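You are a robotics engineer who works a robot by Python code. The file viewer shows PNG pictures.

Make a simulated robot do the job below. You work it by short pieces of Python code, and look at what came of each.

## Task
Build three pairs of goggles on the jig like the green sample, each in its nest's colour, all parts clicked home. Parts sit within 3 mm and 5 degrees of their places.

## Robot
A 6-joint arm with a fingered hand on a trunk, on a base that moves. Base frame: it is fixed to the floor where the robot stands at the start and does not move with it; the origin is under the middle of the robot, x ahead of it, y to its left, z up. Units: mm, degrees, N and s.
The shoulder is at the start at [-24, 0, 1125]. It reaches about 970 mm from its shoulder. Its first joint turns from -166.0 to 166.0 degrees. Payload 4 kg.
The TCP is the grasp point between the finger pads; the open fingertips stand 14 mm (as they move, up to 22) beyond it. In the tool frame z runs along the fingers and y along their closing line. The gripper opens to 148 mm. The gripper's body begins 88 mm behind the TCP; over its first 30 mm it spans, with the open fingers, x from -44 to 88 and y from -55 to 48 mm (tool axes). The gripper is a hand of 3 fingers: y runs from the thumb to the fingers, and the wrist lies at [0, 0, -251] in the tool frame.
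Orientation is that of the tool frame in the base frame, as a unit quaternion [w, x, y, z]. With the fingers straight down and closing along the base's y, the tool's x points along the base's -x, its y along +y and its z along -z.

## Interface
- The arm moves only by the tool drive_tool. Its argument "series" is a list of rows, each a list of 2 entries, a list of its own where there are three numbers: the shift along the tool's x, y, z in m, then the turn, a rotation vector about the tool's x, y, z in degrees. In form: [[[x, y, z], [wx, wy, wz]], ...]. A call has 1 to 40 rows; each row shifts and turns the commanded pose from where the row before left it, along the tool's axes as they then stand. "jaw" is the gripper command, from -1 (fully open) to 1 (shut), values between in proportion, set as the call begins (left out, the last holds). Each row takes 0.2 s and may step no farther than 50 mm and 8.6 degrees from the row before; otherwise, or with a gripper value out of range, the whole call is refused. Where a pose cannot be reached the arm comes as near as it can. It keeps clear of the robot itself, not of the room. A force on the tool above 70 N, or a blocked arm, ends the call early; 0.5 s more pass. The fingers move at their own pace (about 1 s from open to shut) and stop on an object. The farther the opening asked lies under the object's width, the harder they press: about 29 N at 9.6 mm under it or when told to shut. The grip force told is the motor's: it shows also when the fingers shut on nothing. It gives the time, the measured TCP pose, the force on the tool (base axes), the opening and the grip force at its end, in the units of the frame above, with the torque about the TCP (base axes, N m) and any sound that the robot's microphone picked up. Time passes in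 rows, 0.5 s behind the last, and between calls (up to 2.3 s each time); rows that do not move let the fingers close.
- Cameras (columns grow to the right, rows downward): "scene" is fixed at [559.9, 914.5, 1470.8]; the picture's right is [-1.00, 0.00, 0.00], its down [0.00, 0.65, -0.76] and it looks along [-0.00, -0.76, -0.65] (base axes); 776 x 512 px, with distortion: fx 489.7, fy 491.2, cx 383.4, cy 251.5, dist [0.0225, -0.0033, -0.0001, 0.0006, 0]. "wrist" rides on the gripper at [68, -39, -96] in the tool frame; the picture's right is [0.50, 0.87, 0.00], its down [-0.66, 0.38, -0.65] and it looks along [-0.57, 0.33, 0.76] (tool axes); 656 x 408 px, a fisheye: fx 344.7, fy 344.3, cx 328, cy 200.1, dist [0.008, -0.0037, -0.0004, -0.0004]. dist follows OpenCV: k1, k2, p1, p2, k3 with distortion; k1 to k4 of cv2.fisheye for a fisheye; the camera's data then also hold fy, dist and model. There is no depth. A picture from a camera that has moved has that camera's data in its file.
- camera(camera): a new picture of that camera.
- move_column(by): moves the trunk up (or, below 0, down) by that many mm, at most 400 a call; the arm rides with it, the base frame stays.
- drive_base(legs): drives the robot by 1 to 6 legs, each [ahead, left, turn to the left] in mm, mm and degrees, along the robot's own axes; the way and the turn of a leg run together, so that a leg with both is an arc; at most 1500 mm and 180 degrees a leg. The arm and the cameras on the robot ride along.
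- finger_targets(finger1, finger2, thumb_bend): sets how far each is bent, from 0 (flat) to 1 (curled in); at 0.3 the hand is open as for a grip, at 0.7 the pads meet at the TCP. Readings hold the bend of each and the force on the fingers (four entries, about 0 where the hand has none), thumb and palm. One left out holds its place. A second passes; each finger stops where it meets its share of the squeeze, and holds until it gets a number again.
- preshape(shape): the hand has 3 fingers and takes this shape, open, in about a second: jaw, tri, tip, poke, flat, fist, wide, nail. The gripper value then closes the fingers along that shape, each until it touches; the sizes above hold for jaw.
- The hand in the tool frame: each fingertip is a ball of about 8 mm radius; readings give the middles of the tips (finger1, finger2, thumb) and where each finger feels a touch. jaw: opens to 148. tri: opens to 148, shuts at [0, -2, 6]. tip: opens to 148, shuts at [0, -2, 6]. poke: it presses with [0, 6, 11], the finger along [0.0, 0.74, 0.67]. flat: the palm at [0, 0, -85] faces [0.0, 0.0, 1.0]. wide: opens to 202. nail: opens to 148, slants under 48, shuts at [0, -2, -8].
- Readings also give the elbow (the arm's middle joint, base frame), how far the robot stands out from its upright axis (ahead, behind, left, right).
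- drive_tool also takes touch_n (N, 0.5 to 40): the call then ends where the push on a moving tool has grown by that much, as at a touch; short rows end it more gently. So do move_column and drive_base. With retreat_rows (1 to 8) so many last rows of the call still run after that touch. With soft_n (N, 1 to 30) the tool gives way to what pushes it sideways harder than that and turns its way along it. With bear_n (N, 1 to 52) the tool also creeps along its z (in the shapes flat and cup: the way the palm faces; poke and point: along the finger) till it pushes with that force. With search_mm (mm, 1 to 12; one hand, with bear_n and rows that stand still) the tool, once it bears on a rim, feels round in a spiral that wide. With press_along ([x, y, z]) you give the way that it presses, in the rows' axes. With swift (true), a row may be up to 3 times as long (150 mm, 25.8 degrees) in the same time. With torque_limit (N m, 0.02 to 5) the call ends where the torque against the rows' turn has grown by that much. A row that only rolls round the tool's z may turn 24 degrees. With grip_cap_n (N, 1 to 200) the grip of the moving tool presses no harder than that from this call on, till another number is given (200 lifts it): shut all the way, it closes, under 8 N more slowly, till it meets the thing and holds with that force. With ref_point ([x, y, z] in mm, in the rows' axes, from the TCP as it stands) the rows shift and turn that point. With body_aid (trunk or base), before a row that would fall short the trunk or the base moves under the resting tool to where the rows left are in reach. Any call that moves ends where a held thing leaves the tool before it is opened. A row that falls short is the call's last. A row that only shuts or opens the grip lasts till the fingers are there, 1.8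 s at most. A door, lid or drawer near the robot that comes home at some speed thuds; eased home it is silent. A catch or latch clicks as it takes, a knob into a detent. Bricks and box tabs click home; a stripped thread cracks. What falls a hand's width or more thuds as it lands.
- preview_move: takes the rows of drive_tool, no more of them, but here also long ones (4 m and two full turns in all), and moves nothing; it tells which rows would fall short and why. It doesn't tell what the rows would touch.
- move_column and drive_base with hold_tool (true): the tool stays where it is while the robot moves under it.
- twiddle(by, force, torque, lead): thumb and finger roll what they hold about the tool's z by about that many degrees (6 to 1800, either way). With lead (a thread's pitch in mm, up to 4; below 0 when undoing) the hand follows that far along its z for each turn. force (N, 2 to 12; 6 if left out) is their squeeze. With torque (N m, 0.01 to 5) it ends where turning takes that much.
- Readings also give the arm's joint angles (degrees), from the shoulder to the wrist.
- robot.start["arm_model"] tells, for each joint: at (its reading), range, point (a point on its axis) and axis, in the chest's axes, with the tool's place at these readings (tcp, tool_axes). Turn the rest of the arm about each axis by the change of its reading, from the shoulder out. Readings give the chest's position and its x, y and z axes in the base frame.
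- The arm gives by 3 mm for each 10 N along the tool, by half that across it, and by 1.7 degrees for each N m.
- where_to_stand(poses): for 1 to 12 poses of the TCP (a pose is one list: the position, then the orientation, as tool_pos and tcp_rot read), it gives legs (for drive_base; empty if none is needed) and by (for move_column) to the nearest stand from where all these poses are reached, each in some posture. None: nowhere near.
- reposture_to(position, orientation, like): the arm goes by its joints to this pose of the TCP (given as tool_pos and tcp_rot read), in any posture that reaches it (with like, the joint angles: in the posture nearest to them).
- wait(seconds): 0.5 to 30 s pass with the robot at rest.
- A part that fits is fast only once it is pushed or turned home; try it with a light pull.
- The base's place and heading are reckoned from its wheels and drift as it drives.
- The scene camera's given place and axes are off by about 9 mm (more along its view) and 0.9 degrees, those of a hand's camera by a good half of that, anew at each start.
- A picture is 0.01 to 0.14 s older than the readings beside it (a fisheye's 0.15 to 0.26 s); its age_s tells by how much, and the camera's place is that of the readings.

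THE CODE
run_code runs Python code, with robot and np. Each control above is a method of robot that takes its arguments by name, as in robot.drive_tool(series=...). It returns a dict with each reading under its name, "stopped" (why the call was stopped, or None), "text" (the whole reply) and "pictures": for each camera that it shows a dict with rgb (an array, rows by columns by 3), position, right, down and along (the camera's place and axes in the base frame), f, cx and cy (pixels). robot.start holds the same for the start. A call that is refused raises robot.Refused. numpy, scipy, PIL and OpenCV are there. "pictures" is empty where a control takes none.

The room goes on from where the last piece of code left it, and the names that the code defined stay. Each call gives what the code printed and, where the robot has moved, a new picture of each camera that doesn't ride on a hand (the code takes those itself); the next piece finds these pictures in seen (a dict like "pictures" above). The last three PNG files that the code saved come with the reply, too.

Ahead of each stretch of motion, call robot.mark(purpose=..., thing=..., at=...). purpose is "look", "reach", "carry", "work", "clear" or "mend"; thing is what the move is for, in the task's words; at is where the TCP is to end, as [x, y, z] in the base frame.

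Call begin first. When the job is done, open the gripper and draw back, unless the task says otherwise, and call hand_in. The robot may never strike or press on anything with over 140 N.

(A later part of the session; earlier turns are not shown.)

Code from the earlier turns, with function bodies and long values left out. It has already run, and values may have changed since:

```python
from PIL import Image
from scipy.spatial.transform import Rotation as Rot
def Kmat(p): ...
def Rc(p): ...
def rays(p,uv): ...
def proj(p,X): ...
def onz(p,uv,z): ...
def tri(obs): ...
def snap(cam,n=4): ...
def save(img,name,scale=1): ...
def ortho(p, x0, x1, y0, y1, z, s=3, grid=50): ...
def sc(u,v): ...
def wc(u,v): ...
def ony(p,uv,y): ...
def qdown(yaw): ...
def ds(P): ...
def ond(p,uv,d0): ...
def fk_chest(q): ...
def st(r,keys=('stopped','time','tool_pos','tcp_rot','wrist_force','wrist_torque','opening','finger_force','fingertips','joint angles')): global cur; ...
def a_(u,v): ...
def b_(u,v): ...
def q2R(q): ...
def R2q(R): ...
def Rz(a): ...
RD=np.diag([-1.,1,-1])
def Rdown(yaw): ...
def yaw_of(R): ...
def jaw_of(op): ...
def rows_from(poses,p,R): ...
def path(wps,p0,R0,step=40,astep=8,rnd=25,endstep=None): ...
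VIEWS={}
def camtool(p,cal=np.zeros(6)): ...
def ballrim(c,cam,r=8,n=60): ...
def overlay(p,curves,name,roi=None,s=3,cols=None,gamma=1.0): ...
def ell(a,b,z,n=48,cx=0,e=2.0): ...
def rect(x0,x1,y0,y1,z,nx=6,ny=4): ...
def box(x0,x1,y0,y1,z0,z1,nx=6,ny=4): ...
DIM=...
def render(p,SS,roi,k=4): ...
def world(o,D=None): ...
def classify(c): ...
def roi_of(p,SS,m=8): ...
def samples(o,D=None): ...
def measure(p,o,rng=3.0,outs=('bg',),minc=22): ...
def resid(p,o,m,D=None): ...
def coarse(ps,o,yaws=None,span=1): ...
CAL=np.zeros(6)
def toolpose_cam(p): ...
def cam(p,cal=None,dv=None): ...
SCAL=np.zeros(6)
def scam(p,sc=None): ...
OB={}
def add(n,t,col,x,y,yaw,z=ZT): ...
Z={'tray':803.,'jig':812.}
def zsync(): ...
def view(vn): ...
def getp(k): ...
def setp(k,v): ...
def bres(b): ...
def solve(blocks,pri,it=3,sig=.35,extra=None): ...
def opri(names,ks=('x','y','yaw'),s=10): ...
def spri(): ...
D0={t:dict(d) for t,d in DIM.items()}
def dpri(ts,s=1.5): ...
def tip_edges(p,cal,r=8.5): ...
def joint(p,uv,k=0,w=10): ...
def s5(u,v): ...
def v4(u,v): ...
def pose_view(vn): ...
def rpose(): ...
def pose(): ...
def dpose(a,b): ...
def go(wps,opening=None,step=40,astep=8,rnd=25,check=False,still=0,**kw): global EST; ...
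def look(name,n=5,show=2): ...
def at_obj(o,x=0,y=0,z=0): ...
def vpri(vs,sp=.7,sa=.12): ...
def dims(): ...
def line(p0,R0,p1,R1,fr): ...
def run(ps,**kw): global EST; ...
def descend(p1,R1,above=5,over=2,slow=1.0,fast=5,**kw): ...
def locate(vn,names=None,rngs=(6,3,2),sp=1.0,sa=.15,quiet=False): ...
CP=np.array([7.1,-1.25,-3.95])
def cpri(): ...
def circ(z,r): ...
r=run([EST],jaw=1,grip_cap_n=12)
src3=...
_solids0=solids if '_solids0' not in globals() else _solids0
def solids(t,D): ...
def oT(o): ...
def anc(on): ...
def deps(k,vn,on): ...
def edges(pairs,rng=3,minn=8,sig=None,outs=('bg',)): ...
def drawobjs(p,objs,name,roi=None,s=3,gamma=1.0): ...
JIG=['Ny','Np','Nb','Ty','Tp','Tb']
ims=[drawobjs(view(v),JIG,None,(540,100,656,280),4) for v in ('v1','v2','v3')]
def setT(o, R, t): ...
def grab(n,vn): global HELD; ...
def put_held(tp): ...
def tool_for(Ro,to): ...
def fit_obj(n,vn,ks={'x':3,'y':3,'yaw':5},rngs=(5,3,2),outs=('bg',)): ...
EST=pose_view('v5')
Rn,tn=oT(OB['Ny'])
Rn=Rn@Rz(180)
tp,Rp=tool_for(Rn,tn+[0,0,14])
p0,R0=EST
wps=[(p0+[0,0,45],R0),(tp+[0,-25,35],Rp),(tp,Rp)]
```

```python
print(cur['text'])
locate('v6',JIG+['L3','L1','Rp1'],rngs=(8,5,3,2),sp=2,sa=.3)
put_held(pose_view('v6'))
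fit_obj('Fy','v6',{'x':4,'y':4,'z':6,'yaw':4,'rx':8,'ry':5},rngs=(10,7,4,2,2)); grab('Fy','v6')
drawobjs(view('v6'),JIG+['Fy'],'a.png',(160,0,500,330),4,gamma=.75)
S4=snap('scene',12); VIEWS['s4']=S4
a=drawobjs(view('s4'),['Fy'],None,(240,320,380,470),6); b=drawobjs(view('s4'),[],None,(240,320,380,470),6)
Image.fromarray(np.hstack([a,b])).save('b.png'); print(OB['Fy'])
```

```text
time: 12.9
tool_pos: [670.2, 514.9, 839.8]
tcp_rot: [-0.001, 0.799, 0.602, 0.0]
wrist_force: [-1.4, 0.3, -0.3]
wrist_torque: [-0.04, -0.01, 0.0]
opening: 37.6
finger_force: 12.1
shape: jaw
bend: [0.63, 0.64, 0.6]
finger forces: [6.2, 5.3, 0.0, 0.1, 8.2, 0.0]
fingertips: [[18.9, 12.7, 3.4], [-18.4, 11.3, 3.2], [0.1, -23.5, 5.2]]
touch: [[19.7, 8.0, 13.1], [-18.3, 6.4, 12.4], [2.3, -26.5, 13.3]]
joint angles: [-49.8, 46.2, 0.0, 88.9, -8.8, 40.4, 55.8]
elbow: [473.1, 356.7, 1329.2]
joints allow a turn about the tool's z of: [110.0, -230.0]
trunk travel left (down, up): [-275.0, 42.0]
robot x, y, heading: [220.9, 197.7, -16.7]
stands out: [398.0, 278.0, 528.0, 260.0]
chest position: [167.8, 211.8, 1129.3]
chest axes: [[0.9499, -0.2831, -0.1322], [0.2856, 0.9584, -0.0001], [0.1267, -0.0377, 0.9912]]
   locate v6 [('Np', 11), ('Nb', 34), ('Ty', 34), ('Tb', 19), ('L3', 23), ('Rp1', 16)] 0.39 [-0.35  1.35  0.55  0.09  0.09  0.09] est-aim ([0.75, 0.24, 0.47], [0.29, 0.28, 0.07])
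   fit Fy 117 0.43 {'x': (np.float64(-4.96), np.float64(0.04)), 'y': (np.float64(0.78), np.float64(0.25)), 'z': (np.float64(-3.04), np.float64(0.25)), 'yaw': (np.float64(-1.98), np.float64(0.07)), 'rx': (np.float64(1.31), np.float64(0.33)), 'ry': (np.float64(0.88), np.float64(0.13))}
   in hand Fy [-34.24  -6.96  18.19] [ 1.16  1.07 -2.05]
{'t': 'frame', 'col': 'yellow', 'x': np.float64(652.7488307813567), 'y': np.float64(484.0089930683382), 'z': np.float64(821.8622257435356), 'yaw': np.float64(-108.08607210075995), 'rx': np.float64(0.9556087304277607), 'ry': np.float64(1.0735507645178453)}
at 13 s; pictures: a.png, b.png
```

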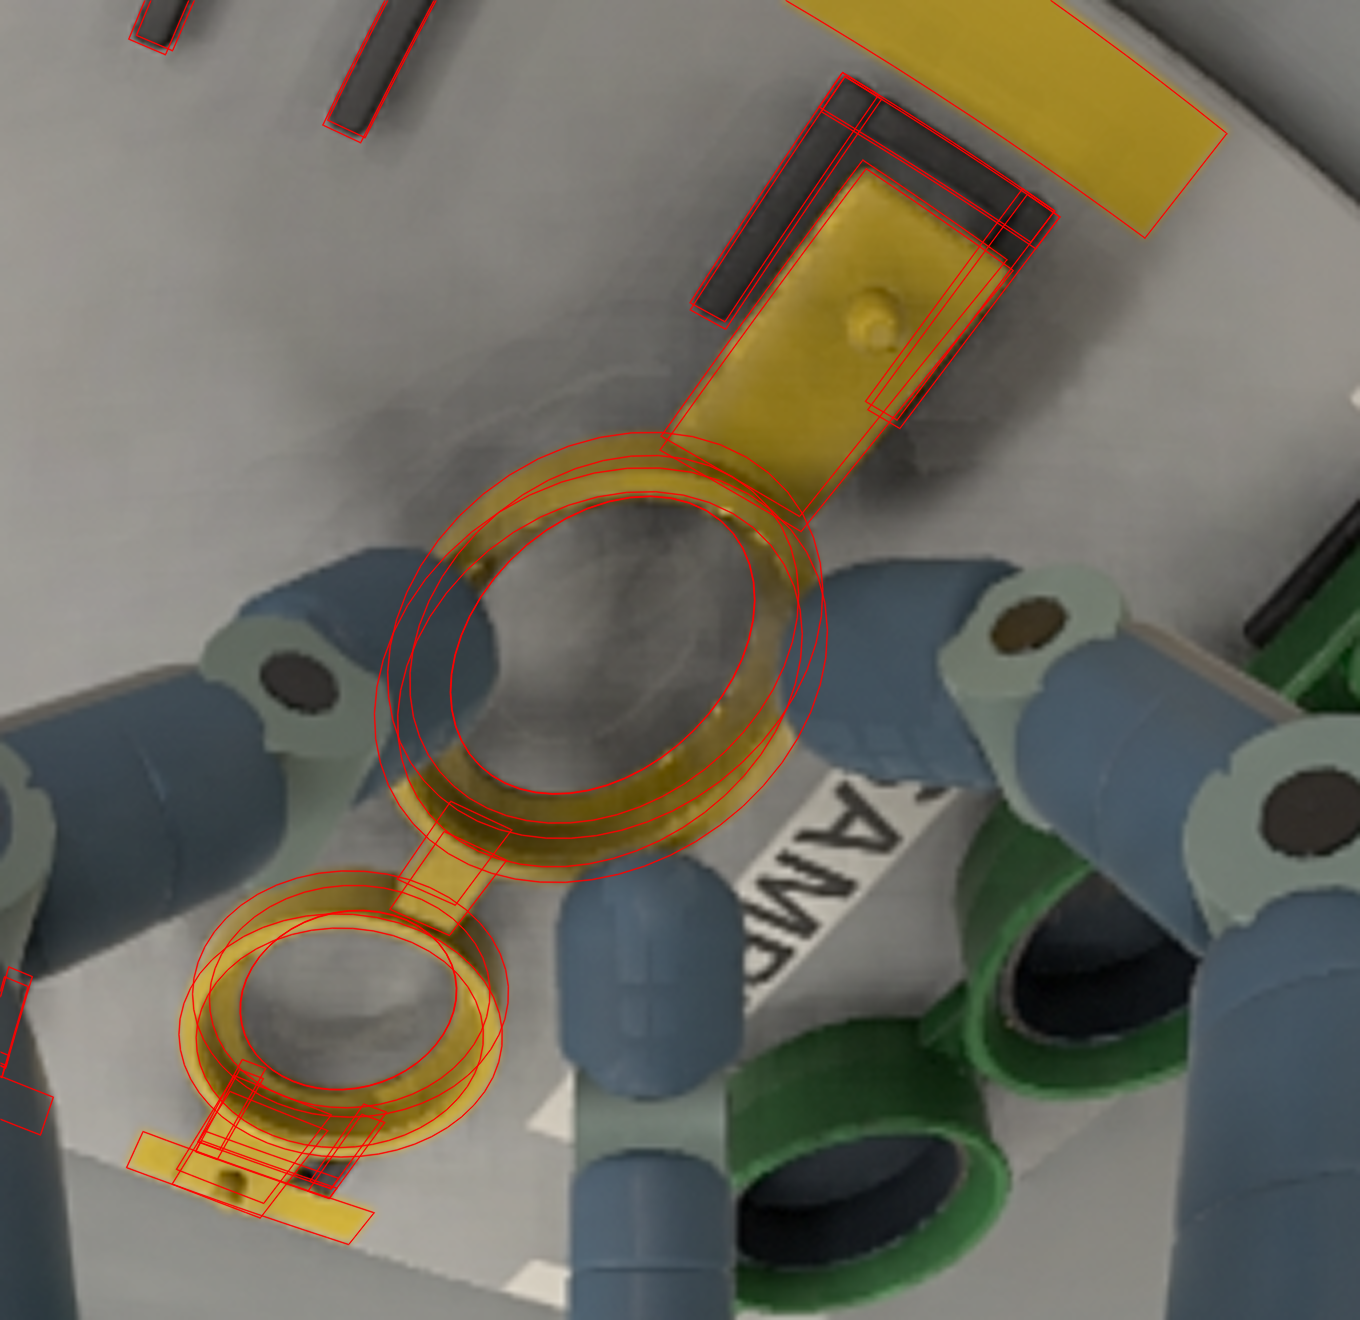

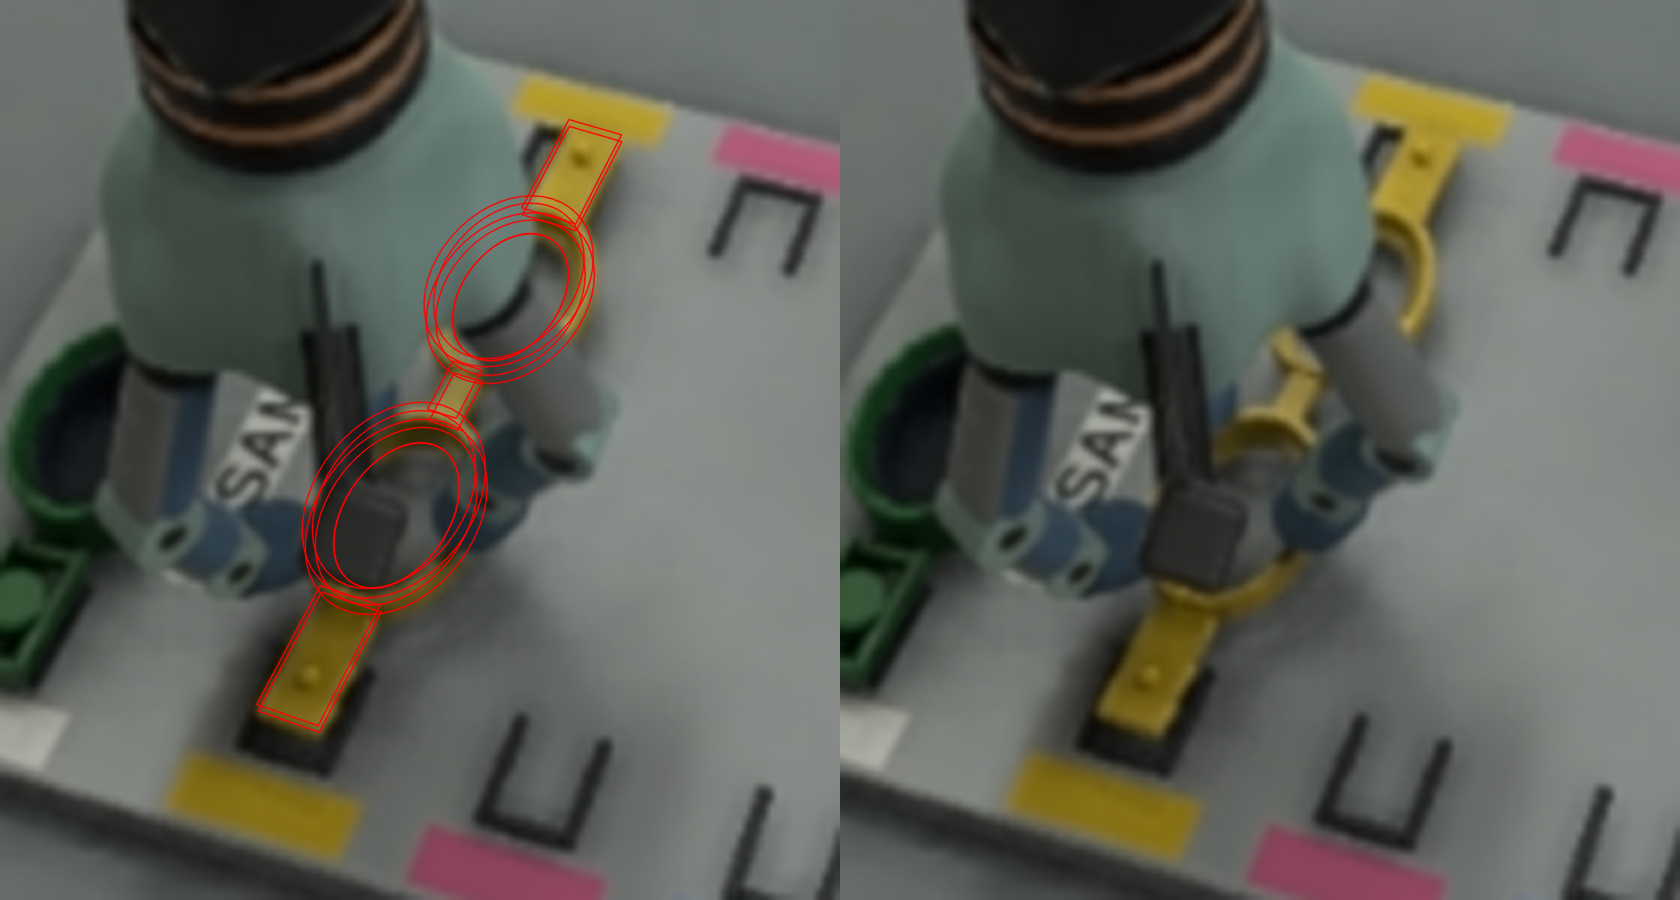

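```python
OB['Fy_0']=dict(t='frame',col='yellow',x=701.0,y=196.0,z=Z['tray'],yaw=-13.1,on='tray')
TRAY=['L1','L2','L3','L4','L5','L6','Ry1','Ry2','Rp1','Rp2','Rb1','Rb2','Fp','Fb','Cy1','Cy2','Cp1','Cp2','Cb1','Cb2']
fit_obj('Fy_0','v3',rngs=(8,5,3))
vs=['v1','v2','v3','v4','v6']
def full(B,vs,extra_pri={},it=2):
    used=set(sum([anc(b[1]) for b in B],[]))
    free=[n for n in used if 'par' not in OB[n]]
    pri={**opri(free),**cpri(),**spri(),**vpri(vs,.8,.13),('z','tray'):(802.5,10),('z','jig'):(811,10),**dpri(['lens','ring','frame','clip','nest','labels']),**extra_pri}
    rms,sd=solve(B,pri,it); print(len(B),round(rms,3),{k:round(v,2) for k,v in Z.items()},np.round(CAL,2),np.round(SCAL,2)); return sd
for n,y in zip(JIG,(-60,0,60,-60,0,60)): OB[n]['y']=y
def cpri(): return {('c',i):((CP[i],[2,2,.3][i]) if i<3 else (0,.4)) for i in range(6)}
D0['frame'].update(hl=1.0); DIM['frame']['hl']=1.0
for it in range(2):
    B=edges([(v,n) for v in ['v1','v2','v3','v4','s1'] for n in TRAY+JIG+['Fy_0']],2)+edges([('v6',n) for n in ['Np','Nb','Ty','Tb','Fy']],2)+edges([('s4','Fy')],2.5)
    sd=full(B,vs,{('o','Fy','z'):(820.5,2),('o','Fy','rx'):(0,5),('o','Fy','ry'):(0,5),('d','frame','hl'):(1,.2)})
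for v in vs: print(v,np.round(VIEWS[v]['dv'],2),'reading-est',dpose((VIEWS[v]['tp'],VIEWS[v]['tR']),pose_view(v)))
print(OB['Fy'],OB['J']); grab('Fy','v6'); dims()
BLK=[b for b in B if b[1]!='Fy']
a=drawobjs(view('s4'),['Fy','Ny'],'b.png',(240,320,380,470),6)
```

```text
fit Fy_0 256 0.31 {'x': (np.float64(-0.37), np.float64(0.04)), 'y': (np.float64(-0.66), np.float64(0.03)), 'yaw': (np.float64(-0.01), np.float64(0.03))}
100 0.321 {'tray': np.float64(802.58), 'jig': np.float64(810.64)} [ 6.26 -1.15 -3.93 -0.12 -0.06 -0.18] [-15.93  -4.46  -4.21   0.22  -0.02   0.77]
100 0.322 {'tray': np.float64(802.6), 'jig': np.float64(810.63)} [ 6.3  -1.16 -3.93 -0.12 -0.06 -0.18] [-16.02  -4.47  -4.02   0.22  -0.02   0.76]
v1 [-0.33  0.76 -0.68 -0.01 -0.08  0.01] reading-est ([0.89, 0.0, -0.44], [-0.14, -0.05, -0.0])
v2 [-0.15 -1.21 -0.52 -0.13  0.   -0.11] reading-est ([0.62, 0.83, 0.71], [0.12, 0.04, 0.03])
v3 [ 0.15 -0.39  0.47  0.05  0.12  0.  ] reading-est ([0.55, 1.64, 1.12], [-0.04, -0.18, 0.07])
v4 [ 0.47  0.88  0.36  0.14 -0.06  0.06] reading-est ([-0.14, 0.42, 1.04], [-0.17, -0.08, 0.04])
v6 [-0.03 -0.01  0.23  0.01  0.05  0.05] reading-est ([0.91, 1.27, 0.08], [0.1, -0.09, 0.05])
{'t': 'frame', 'col': 'yellow', 'x': np.float64(652.7131026752826), 'y': np.float64(482.91996791765894), 'z': np.float64(821.5840038331388), 'yaw': np.float64(-108.15593583786398), 'rx': np.float64(1.1626130226896974), 'ry': np.float64(1.0068234047057196)} {'t': 'none', 'col': '', 'x': np.float64(599.327729846519), 'y': np.float64(498.8331690738096), 'z': np.float64(810.6342553039673), 'yaw': np.float64(73.78561870079868), 'on': 'jig'}
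   in hand Fy [-34.08  -7.38  18.19] [ 1.31  1.06 -2.08]
lens {'a0': 23.49, 'b0': 16.43, 'a1': 23.55, 'b1': 16.58, 'h': 13.25, 'e': 1.97}
ring {'a0': 27.6, 'b0': 20.76, 'a1': 29.23, 'b1': 22.11, 'h': 12.9, 'lip': 1.1, 'w0': 2.98, 'w1': 2.54, 'e': 2.02}
frame {'c': 34.01, 'a': 27.46, 'b': 20.56, 'h': 7.43, 'w': 2.33, 'wl': 6.81, 'hl': 0.45, 'L': 90.96, 'tw': 7.8, 'th': 3.13, 'bw': 3.89, 'bh': 5.26, 'e': 2.01}
clip {'l': 15.89, 'w': 10.79, 'h': 5.83, 'r': 9.63, 'hk': 8.0}
none {}
nest {'ux': 91.34, 'l': 23.19, 'w': 8.41, 'k': 3.96, 'h': 2.12}
labels {'lx': 105.11, 'w': 6.97, 'l': 21.7}
at 13 s; pictures: b.png
```

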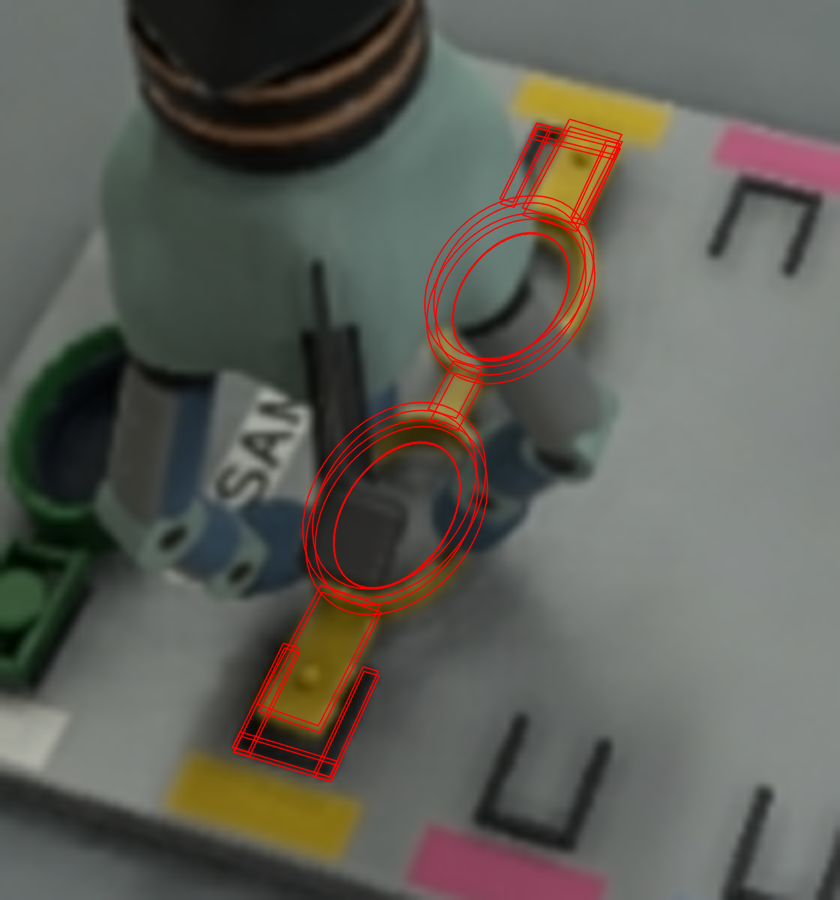

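```python
print([(b[0],b[1],len(b[2]),np.round(bres(b).std(),2)) for b in B if b[1]=='Fy'])
look('v7',show=0); VIEWS['v7']['dv']=VIEWS['v6']['dv'].copy()
print(np.abs(VIEWS['v7']['rgb']-VIEWS['v6']['rgb']).mean())
locate('v7',['Np','Nb','Ty','Tb'],rngs=(3,2))
fit_obj('Fy','v7',{'x':4,'y':4,'z':6,'yaw':4,'rx':8,'ry':5},rngs=(6,4,2,2)); grab('Fy','v7')
drawobjs(view('v7'),JIG+['Fy'],'a.png',(160,0,500,330),4,gamma=.75)
a=drawobjs(view('s4'),['Fy'],'b.png',(240,320,380,470),6)
```

```text
[('v6', 'Fy', 94, np.float64(0.43)), ('s4', 'Fy', 22, np.float64(0.77))]
   cam-aim ([1.1, -1.1, -0.08], [0.2, 0.19, -0.02])
0.52163935
   locate v7 [('Np', 10), ('Nb', 33), ('Ty', 34), ('Tb', 19)] 0.34 [-0.02 -0.    0.28  0.02  0.05  0.06] est-aim ([1.08, -1.1, 0.2], [0.22, 0.24, 0.04])
   fit Fy 102 0.4 {'x': (np.float64(0.02), np.float64(0.05)), 'y': (np.float64(-0.12), np.float64(0.24)), 'z': (np.float64(-0.09), np.float64(0.25)), 'yaw': (np.float64(-0.03), np.float64(0.08)), 'rx': (np.float64(0.02), np.float64(0.34)), 'ry': (np.float64(-0.04), np.float64(0.13))}
   in hand Fy [-34.2   -7.34  18.31] [ 1.33  1.01 -2.12]
at 13 s; pictures: a.png, b.png
```

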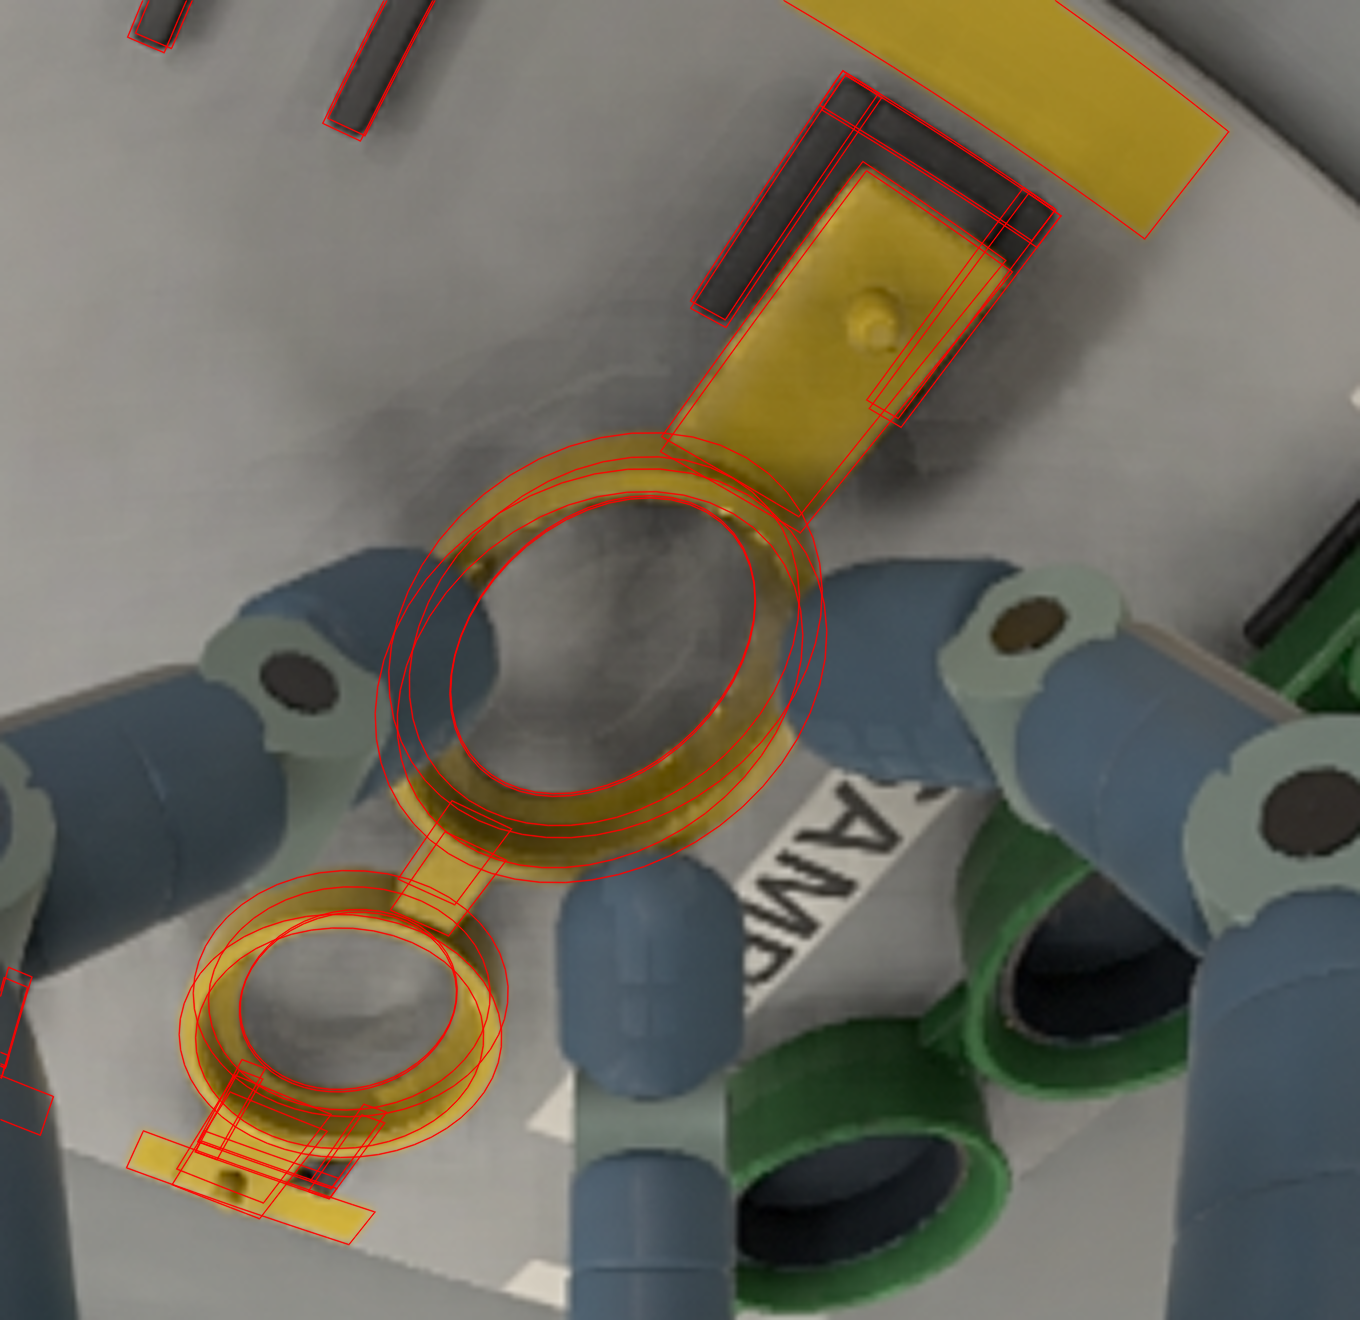

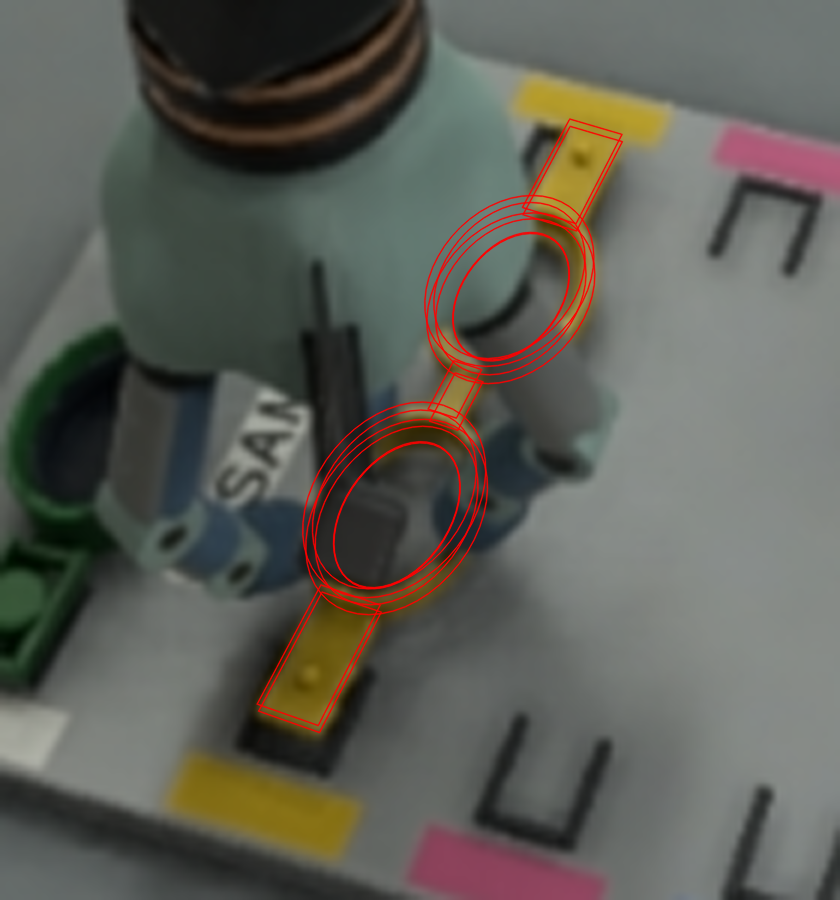

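```python
EST=pose_view('v7')
Rn,tn=oT(OB['Ny']); Rn=Rn@Rz(180)
tp,Rp=tool_for(Rn,tn+[0,0,4.5])
run(line(*EST,tp,Rp,[.35,.75,1.0]))
look('v8',show=0)
locate('v8',['Np','Nb','Ty','Tb','Ny'],rngs=(5,3,2))
put_held(pose_view('v8'))
fit_obj('Fy','v8',{'x':2,'y':2,'z':2,'yaw':2,'rx':2,'ry':2},rngs=(6,4,2,2)); grab('Fy','v8')
def rel(n,ref,flip=0):
    Ra,ta=oT(OB[n]); Rb,tb=oT(OB[ref]) if isinstance(ref,str) else ref
    e=Rot.from_matrix(Rb.T@Ra).as_euler('xyz',degrees=True); e[2]=(e[2]+90)%180-90
    print('   rel',n,np.round(Rb.T@(ta-tb),2),np.round(e,2))
rel('Fy','Ny')
drawobjs(view('v8'),JIG+['Fy'],'a.png',(160,0,500,330),4,gamma=.75)
S4=snap('scene',12); VIEWS['s5']=S4
a=drawobjs(view('s5'),['Fy'],None,(240,320,380,470),6); b=drawobjs(view('s5'),[],None,(240,320,380,470),6)
Image.fromarray(np.hstack([a,b])).save('b.png')
```

```text
stopped: None | time: 13.8 | tool_pos: [673.2, 513.6, 833.9] | tcp_rot: [-0.003, 0.789, 0.614, -0.013] | wrist_force: [0.2, 0.3, 0.5] | wrist_torque: [-0.03, 0.0, -0.03] | opening: 37.6 | finger_force: 12.0 | fingertips: [[18.9, 12.7, 3.4], [-18.4, 11.3, 3.2], [0.1, -23.5, 5.2]] | joint angles: [-49.5, 47.9, 0.0, 86.4, -8.3, 42.5, 53.2]
   EXTRA {'touch': [[19.9, 7.5, 12.5], [-18.9, 6.8, 11.9], [1.9, -26.1, 12.8]], "joints allow a turn about the tool's z of": [120.0, -220.0]}
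   reading-aim ([0.33, -0.05, 1.21], [-0.05, -0.17, -0.13])
   cam-aim ([0.3, -0.08, -0.48], [-0.04, -0.07, -0.16])
   locate v8 [('Np', 8), ('Nb', 33), ('Ty', 40), ('Tb', 19), ('Ny', 23)] 0.29 [ 0.03  1.82  0.35 -0.01 -0.5  -0.28] est-aim ([0.33, 1.74, -0.12], [-0.05, -0.57, -0.44])
   fit Fy 73 0.34 {'x': (np.float64(0.02), np.float64(0.05)), 'y': (np.float64(0.26), np.float64(0.31)), 'z': (np.float64(0.29), np.float64(0.29)), 'yaw': (np.float64(0.08), np.float64(0.09)), 'rx': (np.float64(0.25), np.float64(0.4)), 'ry': (np.float64(0.2), np.float64(0.2))}
   in hand Fy [-33.94  -7.39  18.02] [ 1.58  1.21 -2.03]
   rel Fy [2.11 0.31 4.54] [ 0.81  0.32 -0.36]
at 14 s; pictures: scene, a.png, b.png
```

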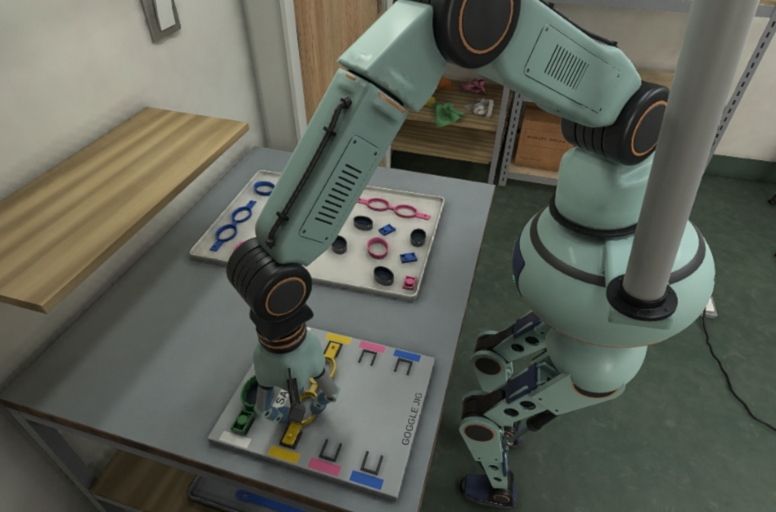

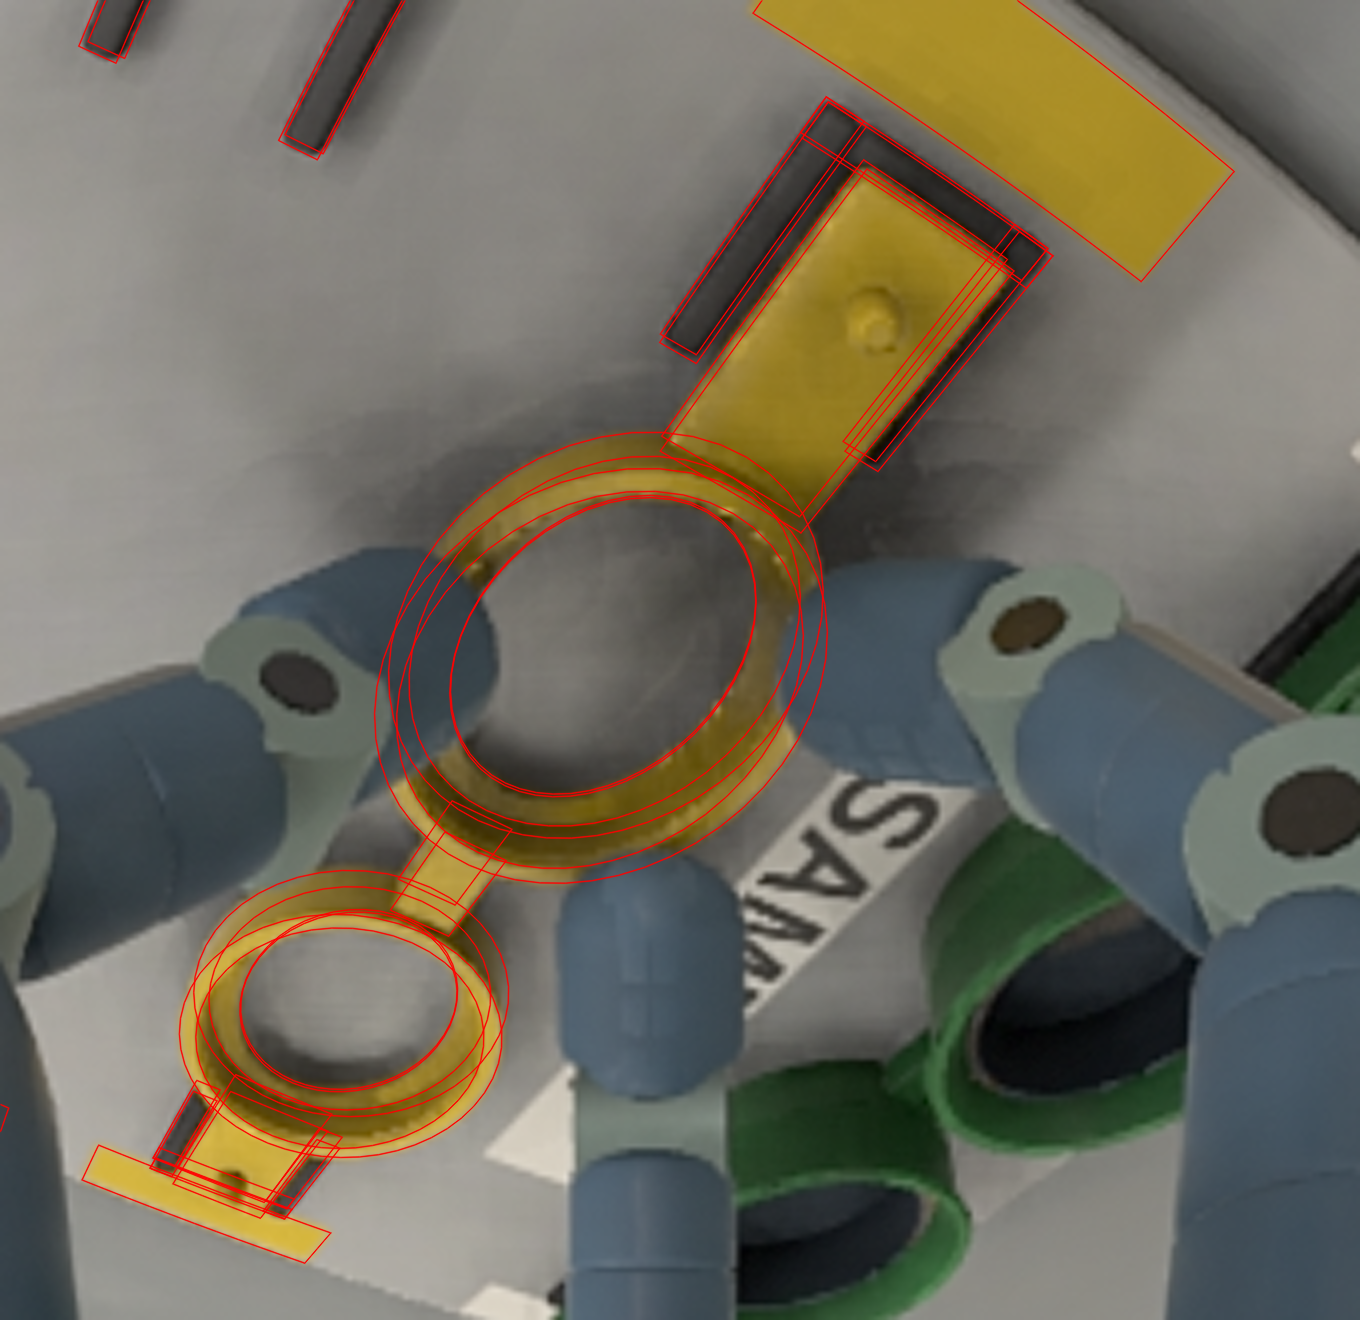

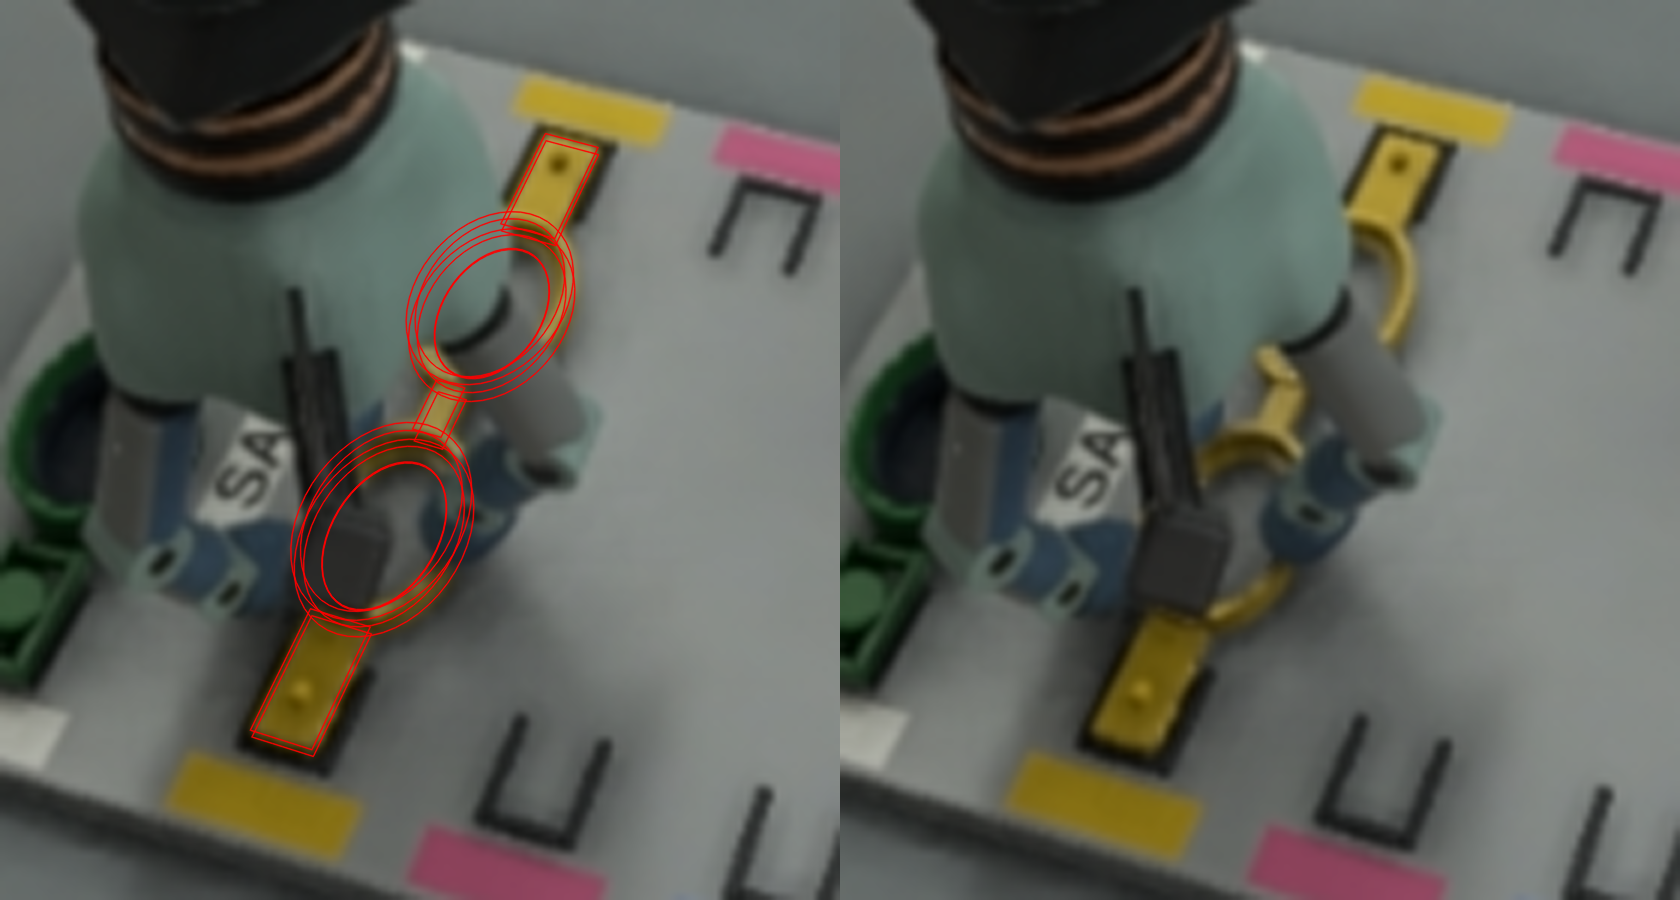

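```python
r=robot.wait(seconds=.5); st(r)
look('v9',show=0); VIEWS['v9']['dv']=VIEWS['v8']['dv'].copy()
print(np.abs(VIEWS['v9']['rgb']-VIEWS['v8']['rgb']).mean(), VIEWS['v8']['age_s'],VIEWS['v9']['age_s'])
locate('v9',['Np','Nb','Ty','Tb','Ny'],rngs=(5,3,2))
put_held(pose_view('v9'))
fit_obj('Fy','v9',{'x':2,'y':2,'z':2,'yaw':2,'rx':2,'ry':2},rngs=(6,4,2,2)); grab('Fy','v9')
rel('Fy','Ny')
drawobjs(view('v9'),JIG+['Fy'],'a.png',(160,0,500,330),4,gamma=.75)
S4=snap('scene',12); VIEWS['s6']=S4
a=drawobjs(view('s6'),['Fy'],None,(240,320,380,470),6); b=drawobjs(view('s6'),[],None,(240,320,380,470),6)
Image.fromarray(np.hstack([a,b])).save('b.png')
```

```text
stopped: None | time: 14.3 | tool_pos: [673.0, 513.4, 834.0] | tcp_rot: [-0.003, 0.789, 0.614, -0.013] | wrist_force: [-0.6, -0.3, -0.4] | wrist_torque: [-0.04, 0.02, -0.01] | opening: 37.6 | finger_force: 11.7 | fingertips: [[18.9, 12.7, 3.4], [-18.4, 11.3, 3.2], [0.1, -23.5, 5.2]] | joint angles: [-49.5, 47.9, 0.0, 86.5, -8.3, 42.5, 53.2]
   EXTRA {'mean force': [0.0, -0.18, 0.06], 'touch': [[19.6, 8.3, 12.5], [-18.8, 6.2, 11.7], [1.8, -25.8, 12.5]]}
   cam-aim ([0.23, -0.33, -0.33], [-0.06, -0.08, -0.16])
3.30765 0.182 0.191
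   locate v9 [('Nb', 33), ('Ty', 38), ('Tb', 19), ('Ny', 24)] 0.28 [-0.26  1.8  -0.89 -0.03 -0.15  0.03] est-aim ([-0.04, 1.48, -1.22], [-0.09, -0.23, -0.13])
   fit Fy 72 0.34 {'x': (np.float64(-0.02), np.float64(0.05)), 'y': (np.float64(-0.11), np.float64(0.32)), 'z': (np.float64(-0.02), np.float64(0.29)), 'yaw': (np.float64(0.06), np.float64(0.09)), 'rx': (np.float64(0.15), np.float64(0.42)), 'ry': (np.float64(-0.1), np.float64(0.2))}
   in hand Fy [-34.05  -7.38  18.04] [ 1.73  1.11 -1.97]
   rel Fy [1.57 0.48 3.53] [0.65 0.08 0.02]
at 14 s; pictures: scene, a.png, b.png
```

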